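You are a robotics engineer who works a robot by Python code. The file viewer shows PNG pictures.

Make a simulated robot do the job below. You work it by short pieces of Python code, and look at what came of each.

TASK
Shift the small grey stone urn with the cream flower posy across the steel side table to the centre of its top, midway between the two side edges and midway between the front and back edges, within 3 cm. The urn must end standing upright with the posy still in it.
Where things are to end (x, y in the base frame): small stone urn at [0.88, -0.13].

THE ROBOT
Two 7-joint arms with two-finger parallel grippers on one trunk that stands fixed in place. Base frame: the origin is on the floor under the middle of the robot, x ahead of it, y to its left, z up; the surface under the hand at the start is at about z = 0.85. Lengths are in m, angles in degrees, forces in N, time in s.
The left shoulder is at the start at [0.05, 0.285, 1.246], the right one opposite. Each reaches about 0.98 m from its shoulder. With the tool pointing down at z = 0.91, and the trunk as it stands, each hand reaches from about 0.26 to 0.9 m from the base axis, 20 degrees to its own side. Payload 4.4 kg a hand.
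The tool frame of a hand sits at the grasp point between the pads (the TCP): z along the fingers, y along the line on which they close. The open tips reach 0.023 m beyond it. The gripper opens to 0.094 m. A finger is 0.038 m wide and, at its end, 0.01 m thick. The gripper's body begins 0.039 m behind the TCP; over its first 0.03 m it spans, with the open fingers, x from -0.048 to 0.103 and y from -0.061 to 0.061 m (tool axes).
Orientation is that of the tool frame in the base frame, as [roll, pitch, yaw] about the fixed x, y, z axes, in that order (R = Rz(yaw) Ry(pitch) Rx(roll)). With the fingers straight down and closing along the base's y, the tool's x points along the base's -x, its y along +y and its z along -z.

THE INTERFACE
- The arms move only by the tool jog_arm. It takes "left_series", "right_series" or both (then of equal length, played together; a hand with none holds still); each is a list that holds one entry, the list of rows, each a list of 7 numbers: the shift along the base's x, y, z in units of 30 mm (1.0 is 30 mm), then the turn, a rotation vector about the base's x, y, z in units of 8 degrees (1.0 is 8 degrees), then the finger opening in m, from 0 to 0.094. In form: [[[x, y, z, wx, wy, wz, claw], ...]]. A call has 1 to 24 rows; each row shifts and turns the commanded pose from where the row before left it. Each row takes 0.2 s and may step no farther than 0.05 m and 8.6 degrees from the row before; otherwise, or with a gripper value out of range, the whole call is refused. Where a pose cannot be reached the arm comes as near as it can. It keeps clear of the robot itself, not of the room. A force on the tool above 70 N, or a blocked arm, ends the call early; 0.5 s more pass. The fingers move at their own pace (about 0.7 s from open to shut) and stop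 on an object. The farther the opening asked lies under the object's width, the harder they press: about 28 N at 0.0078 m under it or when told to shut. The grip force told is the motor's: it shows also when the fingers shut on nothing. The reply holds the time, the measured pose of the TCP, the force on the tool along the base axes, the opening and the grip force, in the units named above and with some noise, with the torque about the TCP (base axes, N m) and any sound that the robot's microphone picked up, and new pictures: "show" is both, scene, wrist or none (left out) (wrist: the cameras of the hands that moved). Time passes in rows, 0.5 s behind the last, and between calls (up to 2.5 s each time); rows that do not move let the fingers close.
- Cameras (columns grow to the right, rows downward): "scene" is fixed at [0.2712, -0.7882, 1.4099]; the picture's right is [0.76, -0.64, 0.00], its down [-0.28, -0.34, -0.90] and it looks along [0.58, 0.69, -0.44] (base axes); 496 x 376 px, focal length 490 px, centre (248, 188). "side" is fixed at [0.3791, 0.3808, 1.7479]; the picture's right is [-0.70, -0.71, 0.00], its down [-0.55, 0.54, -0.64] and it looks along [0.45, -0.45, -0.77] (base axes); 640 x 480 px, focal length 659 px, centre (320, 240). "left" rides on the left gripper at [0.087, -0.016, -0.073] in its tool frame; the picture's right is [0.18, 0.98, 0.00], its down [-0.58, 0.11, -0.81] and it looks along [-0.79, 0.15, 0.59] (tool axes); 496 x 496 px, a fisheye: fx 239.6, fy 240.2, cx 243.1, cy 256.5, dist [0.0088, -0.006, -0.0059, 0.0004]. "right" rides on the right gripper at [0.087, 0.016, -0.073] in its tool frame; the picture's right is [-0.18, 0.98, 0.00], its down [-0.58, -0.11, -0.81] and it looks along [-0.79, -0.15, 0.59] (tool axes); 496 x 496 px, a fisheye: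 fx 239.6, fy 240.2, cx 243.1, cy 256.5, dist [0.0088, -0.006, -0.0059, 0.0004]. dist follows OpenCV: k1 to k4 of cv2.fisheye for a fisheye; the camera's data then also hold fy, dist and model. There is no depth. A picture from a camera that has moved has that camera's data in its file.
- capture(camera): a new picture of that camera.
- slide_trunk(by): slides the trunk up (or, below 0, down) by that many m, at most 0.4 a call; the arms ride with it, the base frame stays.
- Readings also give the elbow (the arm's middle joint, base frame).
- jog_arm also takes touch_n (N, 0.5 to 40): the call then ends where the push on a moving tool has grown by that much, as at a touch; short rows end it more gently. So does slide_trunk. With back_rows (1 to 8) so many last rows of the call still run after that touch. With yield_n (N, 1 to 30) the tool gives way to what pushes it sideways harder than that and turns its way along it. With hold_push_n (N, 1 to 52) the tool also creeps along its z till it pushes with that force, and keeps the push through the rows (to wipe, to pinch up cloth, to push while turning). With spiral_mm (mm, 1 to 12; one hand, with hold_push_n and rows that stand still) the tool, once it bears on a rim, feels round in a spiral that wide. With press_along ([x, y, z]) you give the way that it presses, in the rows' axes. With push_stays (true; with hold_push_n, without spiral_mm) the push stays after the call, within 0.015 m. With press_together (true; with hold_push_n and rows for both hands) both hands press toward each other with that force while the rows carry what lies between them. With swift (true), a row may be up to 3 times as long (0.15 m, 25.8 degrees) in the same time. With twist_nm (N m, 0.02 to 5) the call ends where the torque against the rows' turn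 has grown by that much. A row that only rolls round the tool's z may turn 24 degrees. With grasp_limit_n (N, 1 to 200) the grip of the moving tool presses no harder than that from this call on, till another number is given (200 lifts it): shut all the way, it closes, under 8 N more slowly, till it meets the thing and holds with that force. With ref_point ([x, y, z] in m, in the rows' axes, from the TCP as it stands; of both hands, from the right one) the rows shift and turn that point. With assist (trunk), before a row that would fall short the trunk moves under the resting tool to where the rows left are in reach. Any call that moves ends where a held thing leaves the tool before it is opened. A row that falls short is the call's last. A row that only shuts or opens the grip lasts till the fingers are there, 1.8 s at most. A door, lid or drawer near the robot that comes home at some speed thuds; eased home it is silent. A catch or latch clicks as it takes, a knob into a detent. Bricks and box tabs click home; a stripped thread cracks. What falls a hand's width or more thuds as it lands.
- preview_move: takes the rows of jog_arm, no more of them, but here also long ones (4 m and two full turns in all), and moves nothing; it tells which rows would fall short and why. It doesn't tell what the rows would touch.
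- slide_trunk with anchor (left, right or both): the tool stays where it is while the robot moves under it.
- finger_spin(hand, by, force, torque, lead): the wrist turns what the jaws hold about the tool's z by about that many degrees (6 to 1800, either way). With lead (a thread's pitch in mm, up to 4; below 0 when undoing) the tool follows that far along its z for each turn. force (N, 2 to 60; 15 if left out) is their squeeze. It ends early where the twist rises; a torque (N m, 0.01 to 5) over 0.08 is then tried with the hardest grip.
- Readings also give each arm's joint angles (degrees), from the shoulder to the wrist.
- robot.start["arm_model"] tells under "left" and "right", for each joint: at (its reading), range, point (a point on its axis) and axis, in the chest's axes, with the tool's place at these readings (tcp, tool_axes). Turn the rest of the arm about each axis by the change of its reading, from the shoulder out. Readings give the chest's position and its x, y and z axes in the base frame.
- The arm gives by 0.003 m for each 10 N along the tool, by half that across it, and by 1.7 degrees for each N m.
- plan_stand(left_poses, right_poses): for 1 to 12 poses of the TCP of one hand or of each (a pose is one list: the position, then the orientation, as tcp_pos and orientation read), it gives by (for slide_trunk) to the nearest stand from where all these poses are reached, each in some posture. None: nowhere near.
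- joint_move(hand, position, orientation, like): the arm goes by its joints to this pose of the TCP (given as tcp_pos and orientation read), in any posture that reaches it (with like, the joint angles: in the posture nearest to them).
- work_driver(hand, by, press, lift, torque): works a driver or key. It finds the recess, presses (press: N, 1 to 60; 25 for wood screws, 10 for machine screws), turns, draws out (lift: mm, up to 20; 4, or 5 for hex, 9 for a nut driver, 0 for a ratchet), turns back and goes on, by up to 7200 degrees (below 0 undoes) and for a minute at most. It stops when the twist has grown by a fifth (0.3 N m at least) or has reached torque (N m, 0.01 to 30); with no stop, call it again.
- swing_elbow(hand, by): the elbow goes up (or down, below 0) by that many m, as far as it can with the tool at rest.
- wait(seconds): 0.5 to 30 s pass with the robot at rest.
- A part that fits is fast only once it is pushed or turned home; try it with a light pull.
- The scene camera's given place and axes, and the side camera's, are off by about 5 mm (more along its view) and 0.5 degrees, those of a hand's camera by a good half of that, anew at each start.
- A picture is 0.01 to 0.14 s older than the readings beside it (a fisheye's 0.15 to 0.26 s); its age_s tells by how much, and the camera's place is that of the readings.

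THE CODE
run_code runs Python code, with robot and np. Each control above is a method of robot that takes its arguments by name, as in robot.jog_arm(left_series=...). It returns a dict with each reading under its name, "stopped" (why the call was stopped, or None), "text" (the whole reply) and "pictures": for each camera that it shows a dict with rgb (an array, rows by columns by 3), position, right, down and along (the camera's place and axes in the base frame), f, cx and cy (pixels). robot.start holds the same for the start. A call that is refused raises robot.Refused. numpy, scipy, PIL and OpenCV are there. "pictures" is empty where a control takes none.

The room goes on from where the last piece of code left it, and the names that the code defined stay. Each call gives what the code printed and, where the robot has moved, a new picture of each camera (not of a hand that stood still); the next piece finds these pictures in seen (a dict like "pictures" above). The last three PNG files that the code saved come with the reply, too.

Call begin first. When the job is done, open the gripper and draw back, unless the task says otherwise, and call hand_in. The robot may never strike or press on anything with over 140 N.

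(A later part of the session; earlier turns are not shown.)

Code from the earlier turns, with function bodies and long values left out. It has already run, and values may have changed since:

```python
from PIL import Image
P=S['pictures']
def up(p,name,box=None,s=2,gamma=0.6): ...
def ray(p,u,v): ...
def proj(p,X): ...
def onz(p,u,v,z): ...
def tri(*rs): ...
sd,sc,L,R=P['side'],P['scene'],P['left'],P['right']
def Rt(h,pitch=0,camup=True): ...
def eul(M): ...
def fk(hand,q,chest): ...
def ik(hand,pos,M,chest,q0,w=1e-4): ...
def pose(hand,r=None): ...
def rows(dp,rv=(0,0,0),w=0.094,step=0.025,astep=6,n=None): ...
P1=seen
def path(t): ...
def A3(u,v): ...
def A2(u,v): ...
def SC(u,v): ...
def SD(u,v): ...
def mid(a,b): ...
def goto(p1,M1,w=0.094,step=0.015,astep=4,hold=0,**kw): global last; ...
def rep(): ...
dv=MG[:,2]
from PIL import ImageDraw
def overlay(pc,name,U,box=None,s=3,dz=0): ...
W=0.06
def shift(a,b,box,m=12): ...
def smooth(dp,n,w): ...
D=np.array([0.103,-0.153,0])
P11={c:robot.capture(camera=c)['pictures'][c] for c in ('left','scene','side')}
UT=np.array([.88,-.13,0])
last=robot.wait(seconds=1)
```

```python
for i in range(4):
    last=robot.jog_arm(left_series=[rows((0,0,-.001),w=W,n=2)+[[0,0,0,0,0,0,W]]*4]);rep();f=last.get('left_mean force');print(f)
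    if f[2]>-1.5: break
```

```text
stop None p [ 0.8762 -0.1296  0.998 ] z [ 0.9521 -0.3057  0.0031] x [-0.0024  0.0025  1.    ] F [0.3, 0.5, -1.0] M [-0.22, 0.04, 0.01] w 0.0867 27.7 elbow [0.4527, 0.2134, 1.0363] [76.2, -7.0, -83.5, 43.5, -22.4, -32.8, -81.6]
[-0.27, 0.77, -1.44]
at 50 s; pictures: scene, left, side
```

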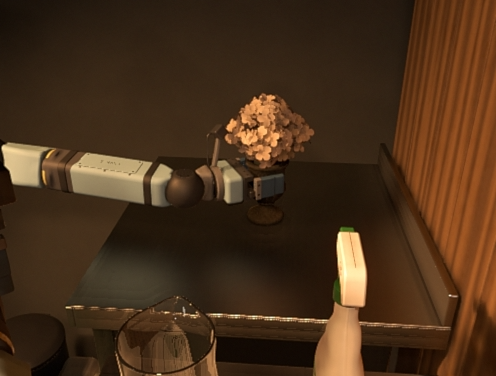

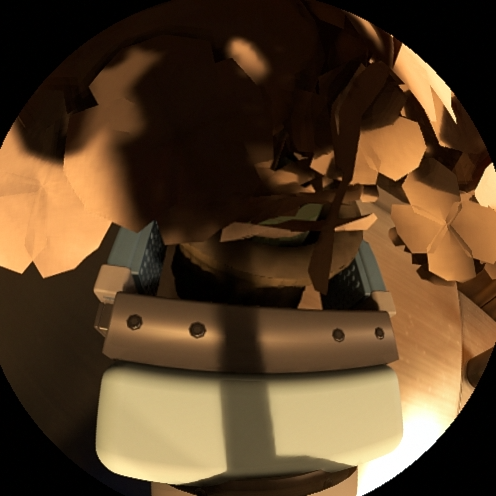

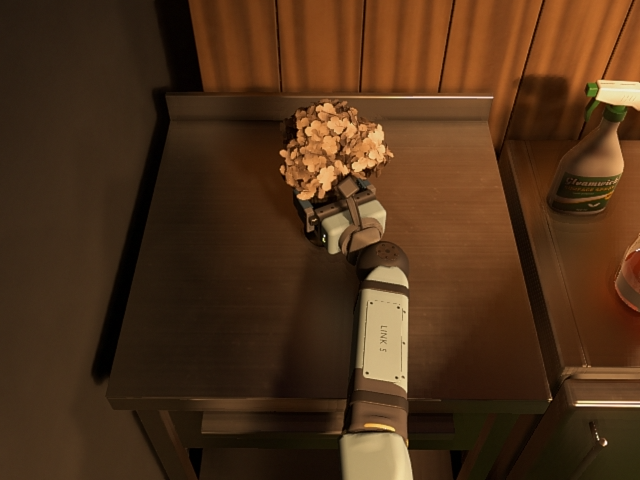

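```python
last=robot.jog_arm(left_series=[[[0,0,0,0,0,0,w] for w in (0.078,0.082,0.086,0.090,0.094,0.094,0.094,0.094)]]);rep();print(last.get('left_mean force'))
if last['left_width']>0.092:
    last=robot.jog_arm(left_series=[rows(-dv*.05+[0,0,-0.003],step=0.003)],touch_n=3);rep()
```

```text
stop None p [ 0.8769 -0.1288  0.9956] z [ 0.9516 -0.3074  0.0071] x [-0.0083 -0.0027  1.    ] F [0.0, 0.1, -0.2] M [-0.06, 0.0, -0.02] w 0.0936 0.0 elbow [0.4549, 0.2132, 1.0301] [76.1, -7.0, -83.6, 43.4, -23.0, -32.7, -81.3]
[-0.18, 0.31, -1.15]
stop None p [ 0.8294 -0.1149  0.993 ] z [ 0.9521 -0.3057  0.0061] x [-0.0068 -0.0014  1.    ] F [0.3, -0.2, 0.5] M [-0.01, 0.02, 0.03] w 0.0936 0.2 elbow [0.4553, 0.2693, 1.0177] [74.2, 0.5, -84.1, 60.3, -20.3, -41.7, -85.5]
at 56 s; pictures: scene, left, side
```

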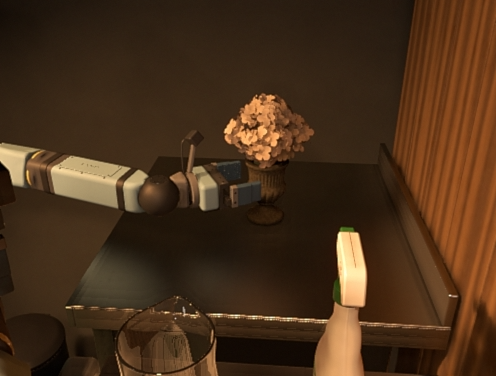

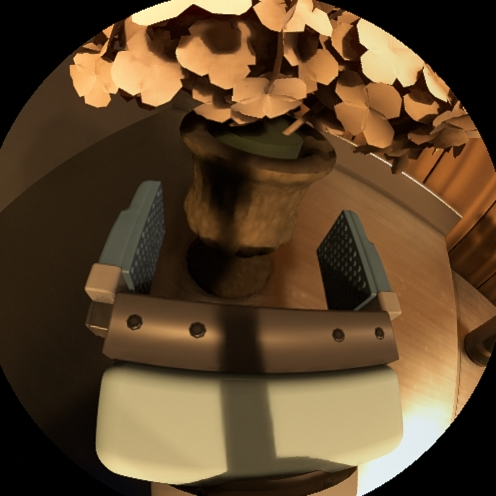

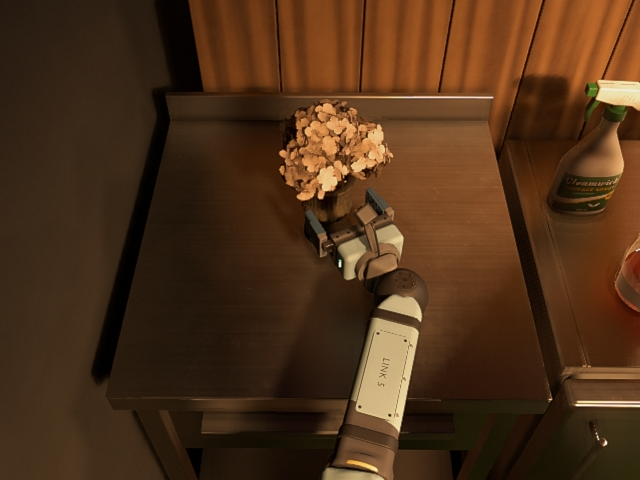

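```python
last=robot.jog_arm(left_series=[smooth(-dv*.06+[0,0,0.005],8,0.094)]);rep()
Q1=robot.capture(camera='left')['pictures']['left']
goto([0.62,0.08,1.06],Rt(-30),step=0.02)
last=robot.wait(seconds=2)
Q2={c:robot.capture(camera=c)['pictures'][c] for c in ('left','scene','side')}
overlay(Q2['scene'],'c.png',UT,(190,80,340,240),6);overlay(Q1,'a.png',UT,(100,0,420,320),3)
pc=Q2['side'];im=(255*(pc['rgb']/255.)**0.6).astype(np.uint8)
I=Image.fromarray(im).resize((1280,960),Image.BICUBIC);Dd=ImageDraw.Draw(I)
c4=[(170,119.5),(488,122),(551,400),(107,398)]
for a,b in ((0,2),(1,3)): Dd.line([c4[a][0]*2+1,c4[a][1]*2+1,c4[b][0]*2+1,c4[b][1]*2+1],fill=(0,255,255))
I.save('b.png')
```

```text
stop None p [ 0.7731 -0.0962  0.9979] z [ 0.9521 -0.3057  0.0059] x [-0.0068 -0.0017  1.    ] F [0.1, 0.4, -0.5] M [0.01, 0.01, 0.0] w 0.0936 0.1 elbow [0.4524, 0.3176, 1.007] [72.9, 7.0, -84.3, 75.8, -18.4, -50.3, -88.9]
stop None p [0.6183 0.0787 1.0584] z [ 0.866  -0.5    -0.0069] x [ 0.0056 -0.0042  1.    ] F [0.2, -0.6, 1.0] M [0.01, 0.0, 0.01] w 0.0936 0.1 elbow [0.369, 0.546, 1.0517] [75.0, 41.0, -83.7, 118.8, -9.0, -47.2, -93.4]
at 63 s; pictures: scene, left, side, c.png, a.png, b.png
```

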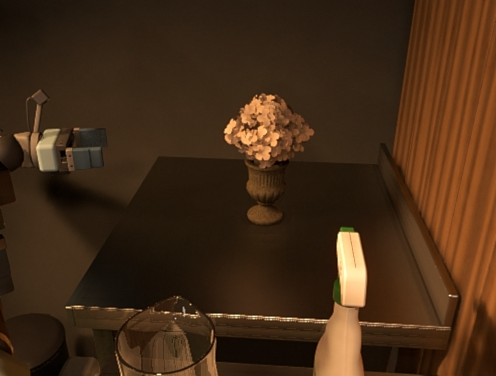

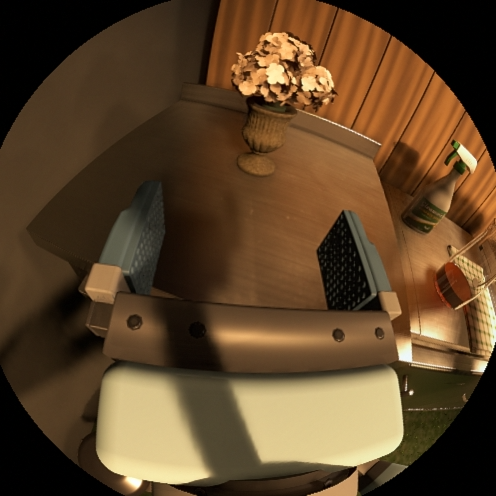

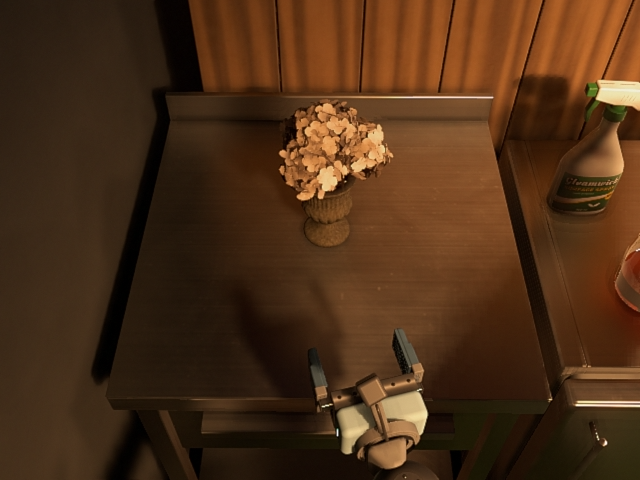

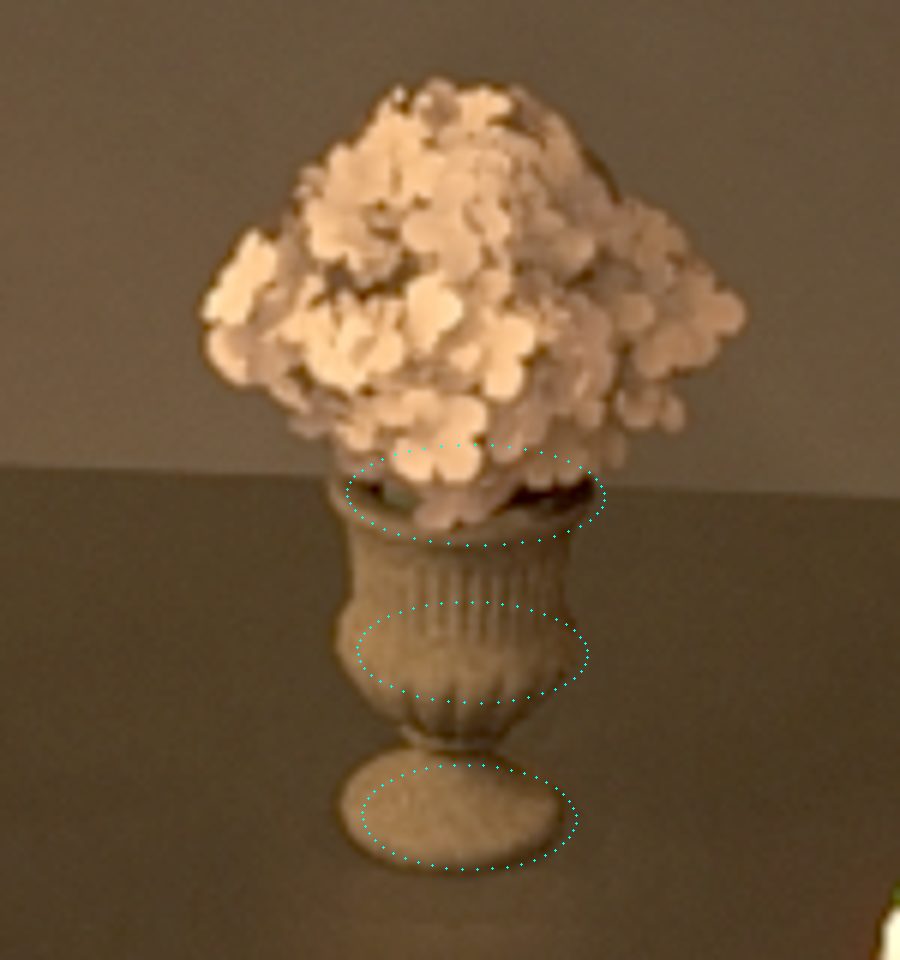

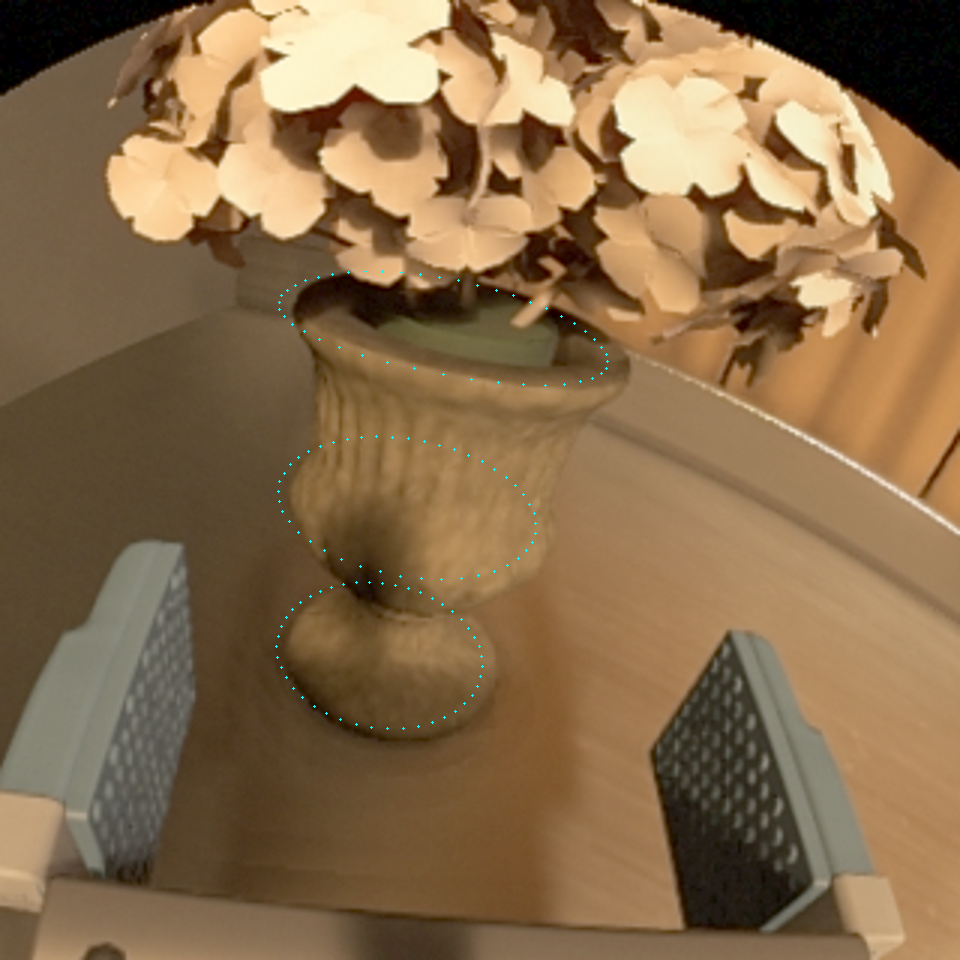

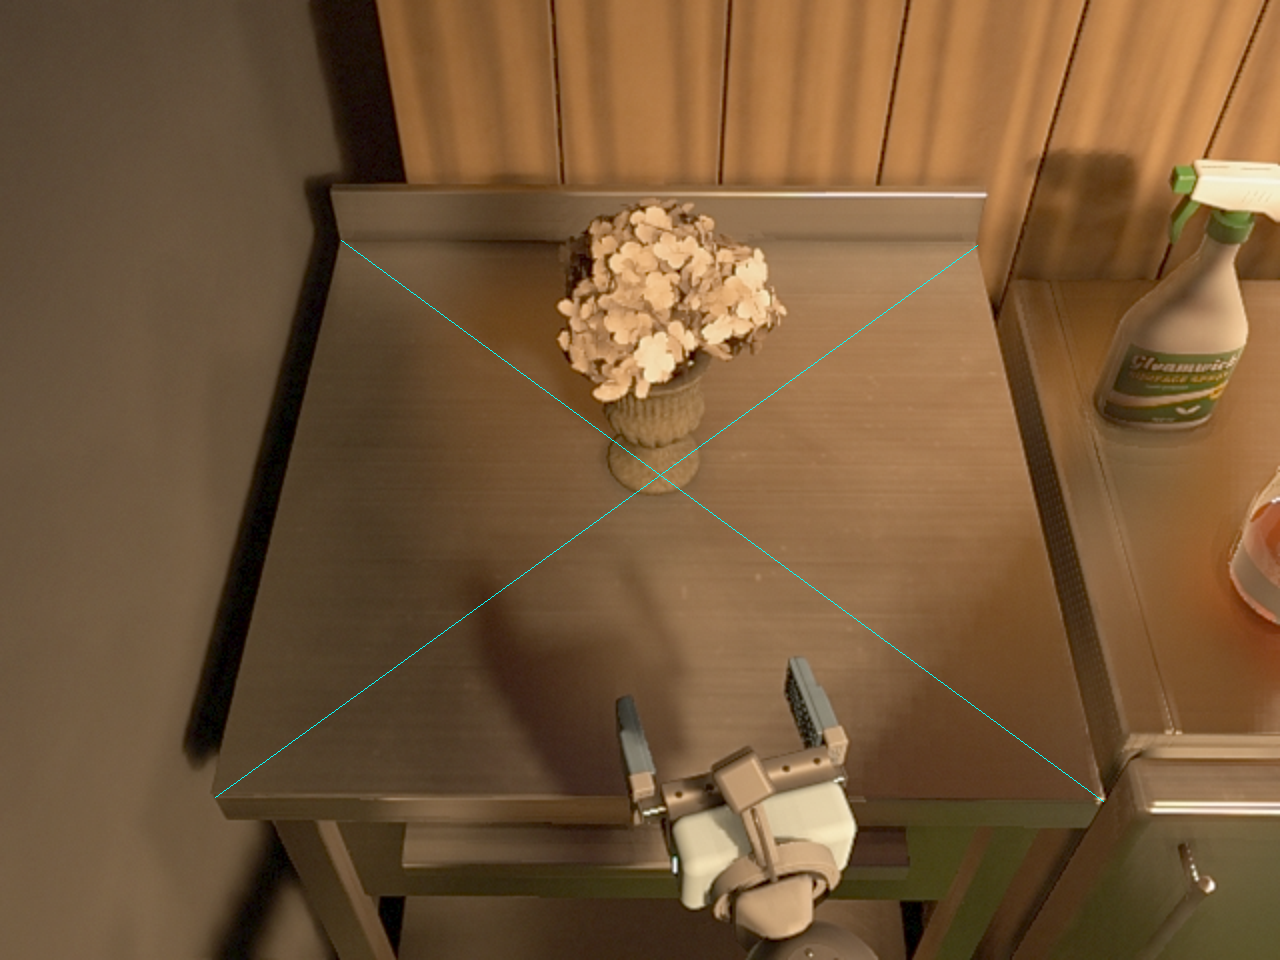

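```python
X,e=tri(ray(Q2['side'],326.5,228.5),ray(Q2['scene'],190+451/6-.5,80+805/6-.5),ray(Q1,100+390/3-.5,664/3-.5),ray(Q2['left'],256,164))
print(X,e,np.hypot(*(X[:2]-[.88,-.13])))
print('centre of flat top',np.mean([onz(sd,*uv,0.903) for uv in c4],0),'urn, same camera',onz(sd,326.5,228.5,0.91))
print('bottle shift px',shift(P['side'],Q2['side'],(550,140,615,215)),'jug',shift(P1['scene'],Q2['scene'],(115,295,218,360)))
```

```text
[ 0.8739 -0.1289  0.9122] [0.0059, 0.002, 0.0046, 0.0023] 0.006173377628690946
centre of flat top [ 0.8717 -0.1275  0.903 ] urn, same camera [ 0.8821 -0.1325  0.91  ]
bottle shift px (0.0, 0.0, 0.99) jug (0.0, 0.0, 0.87)
at 63 s; pictures: none, as the robot has not moved
```

Request:
hand_in()

```text
Handed in.
```

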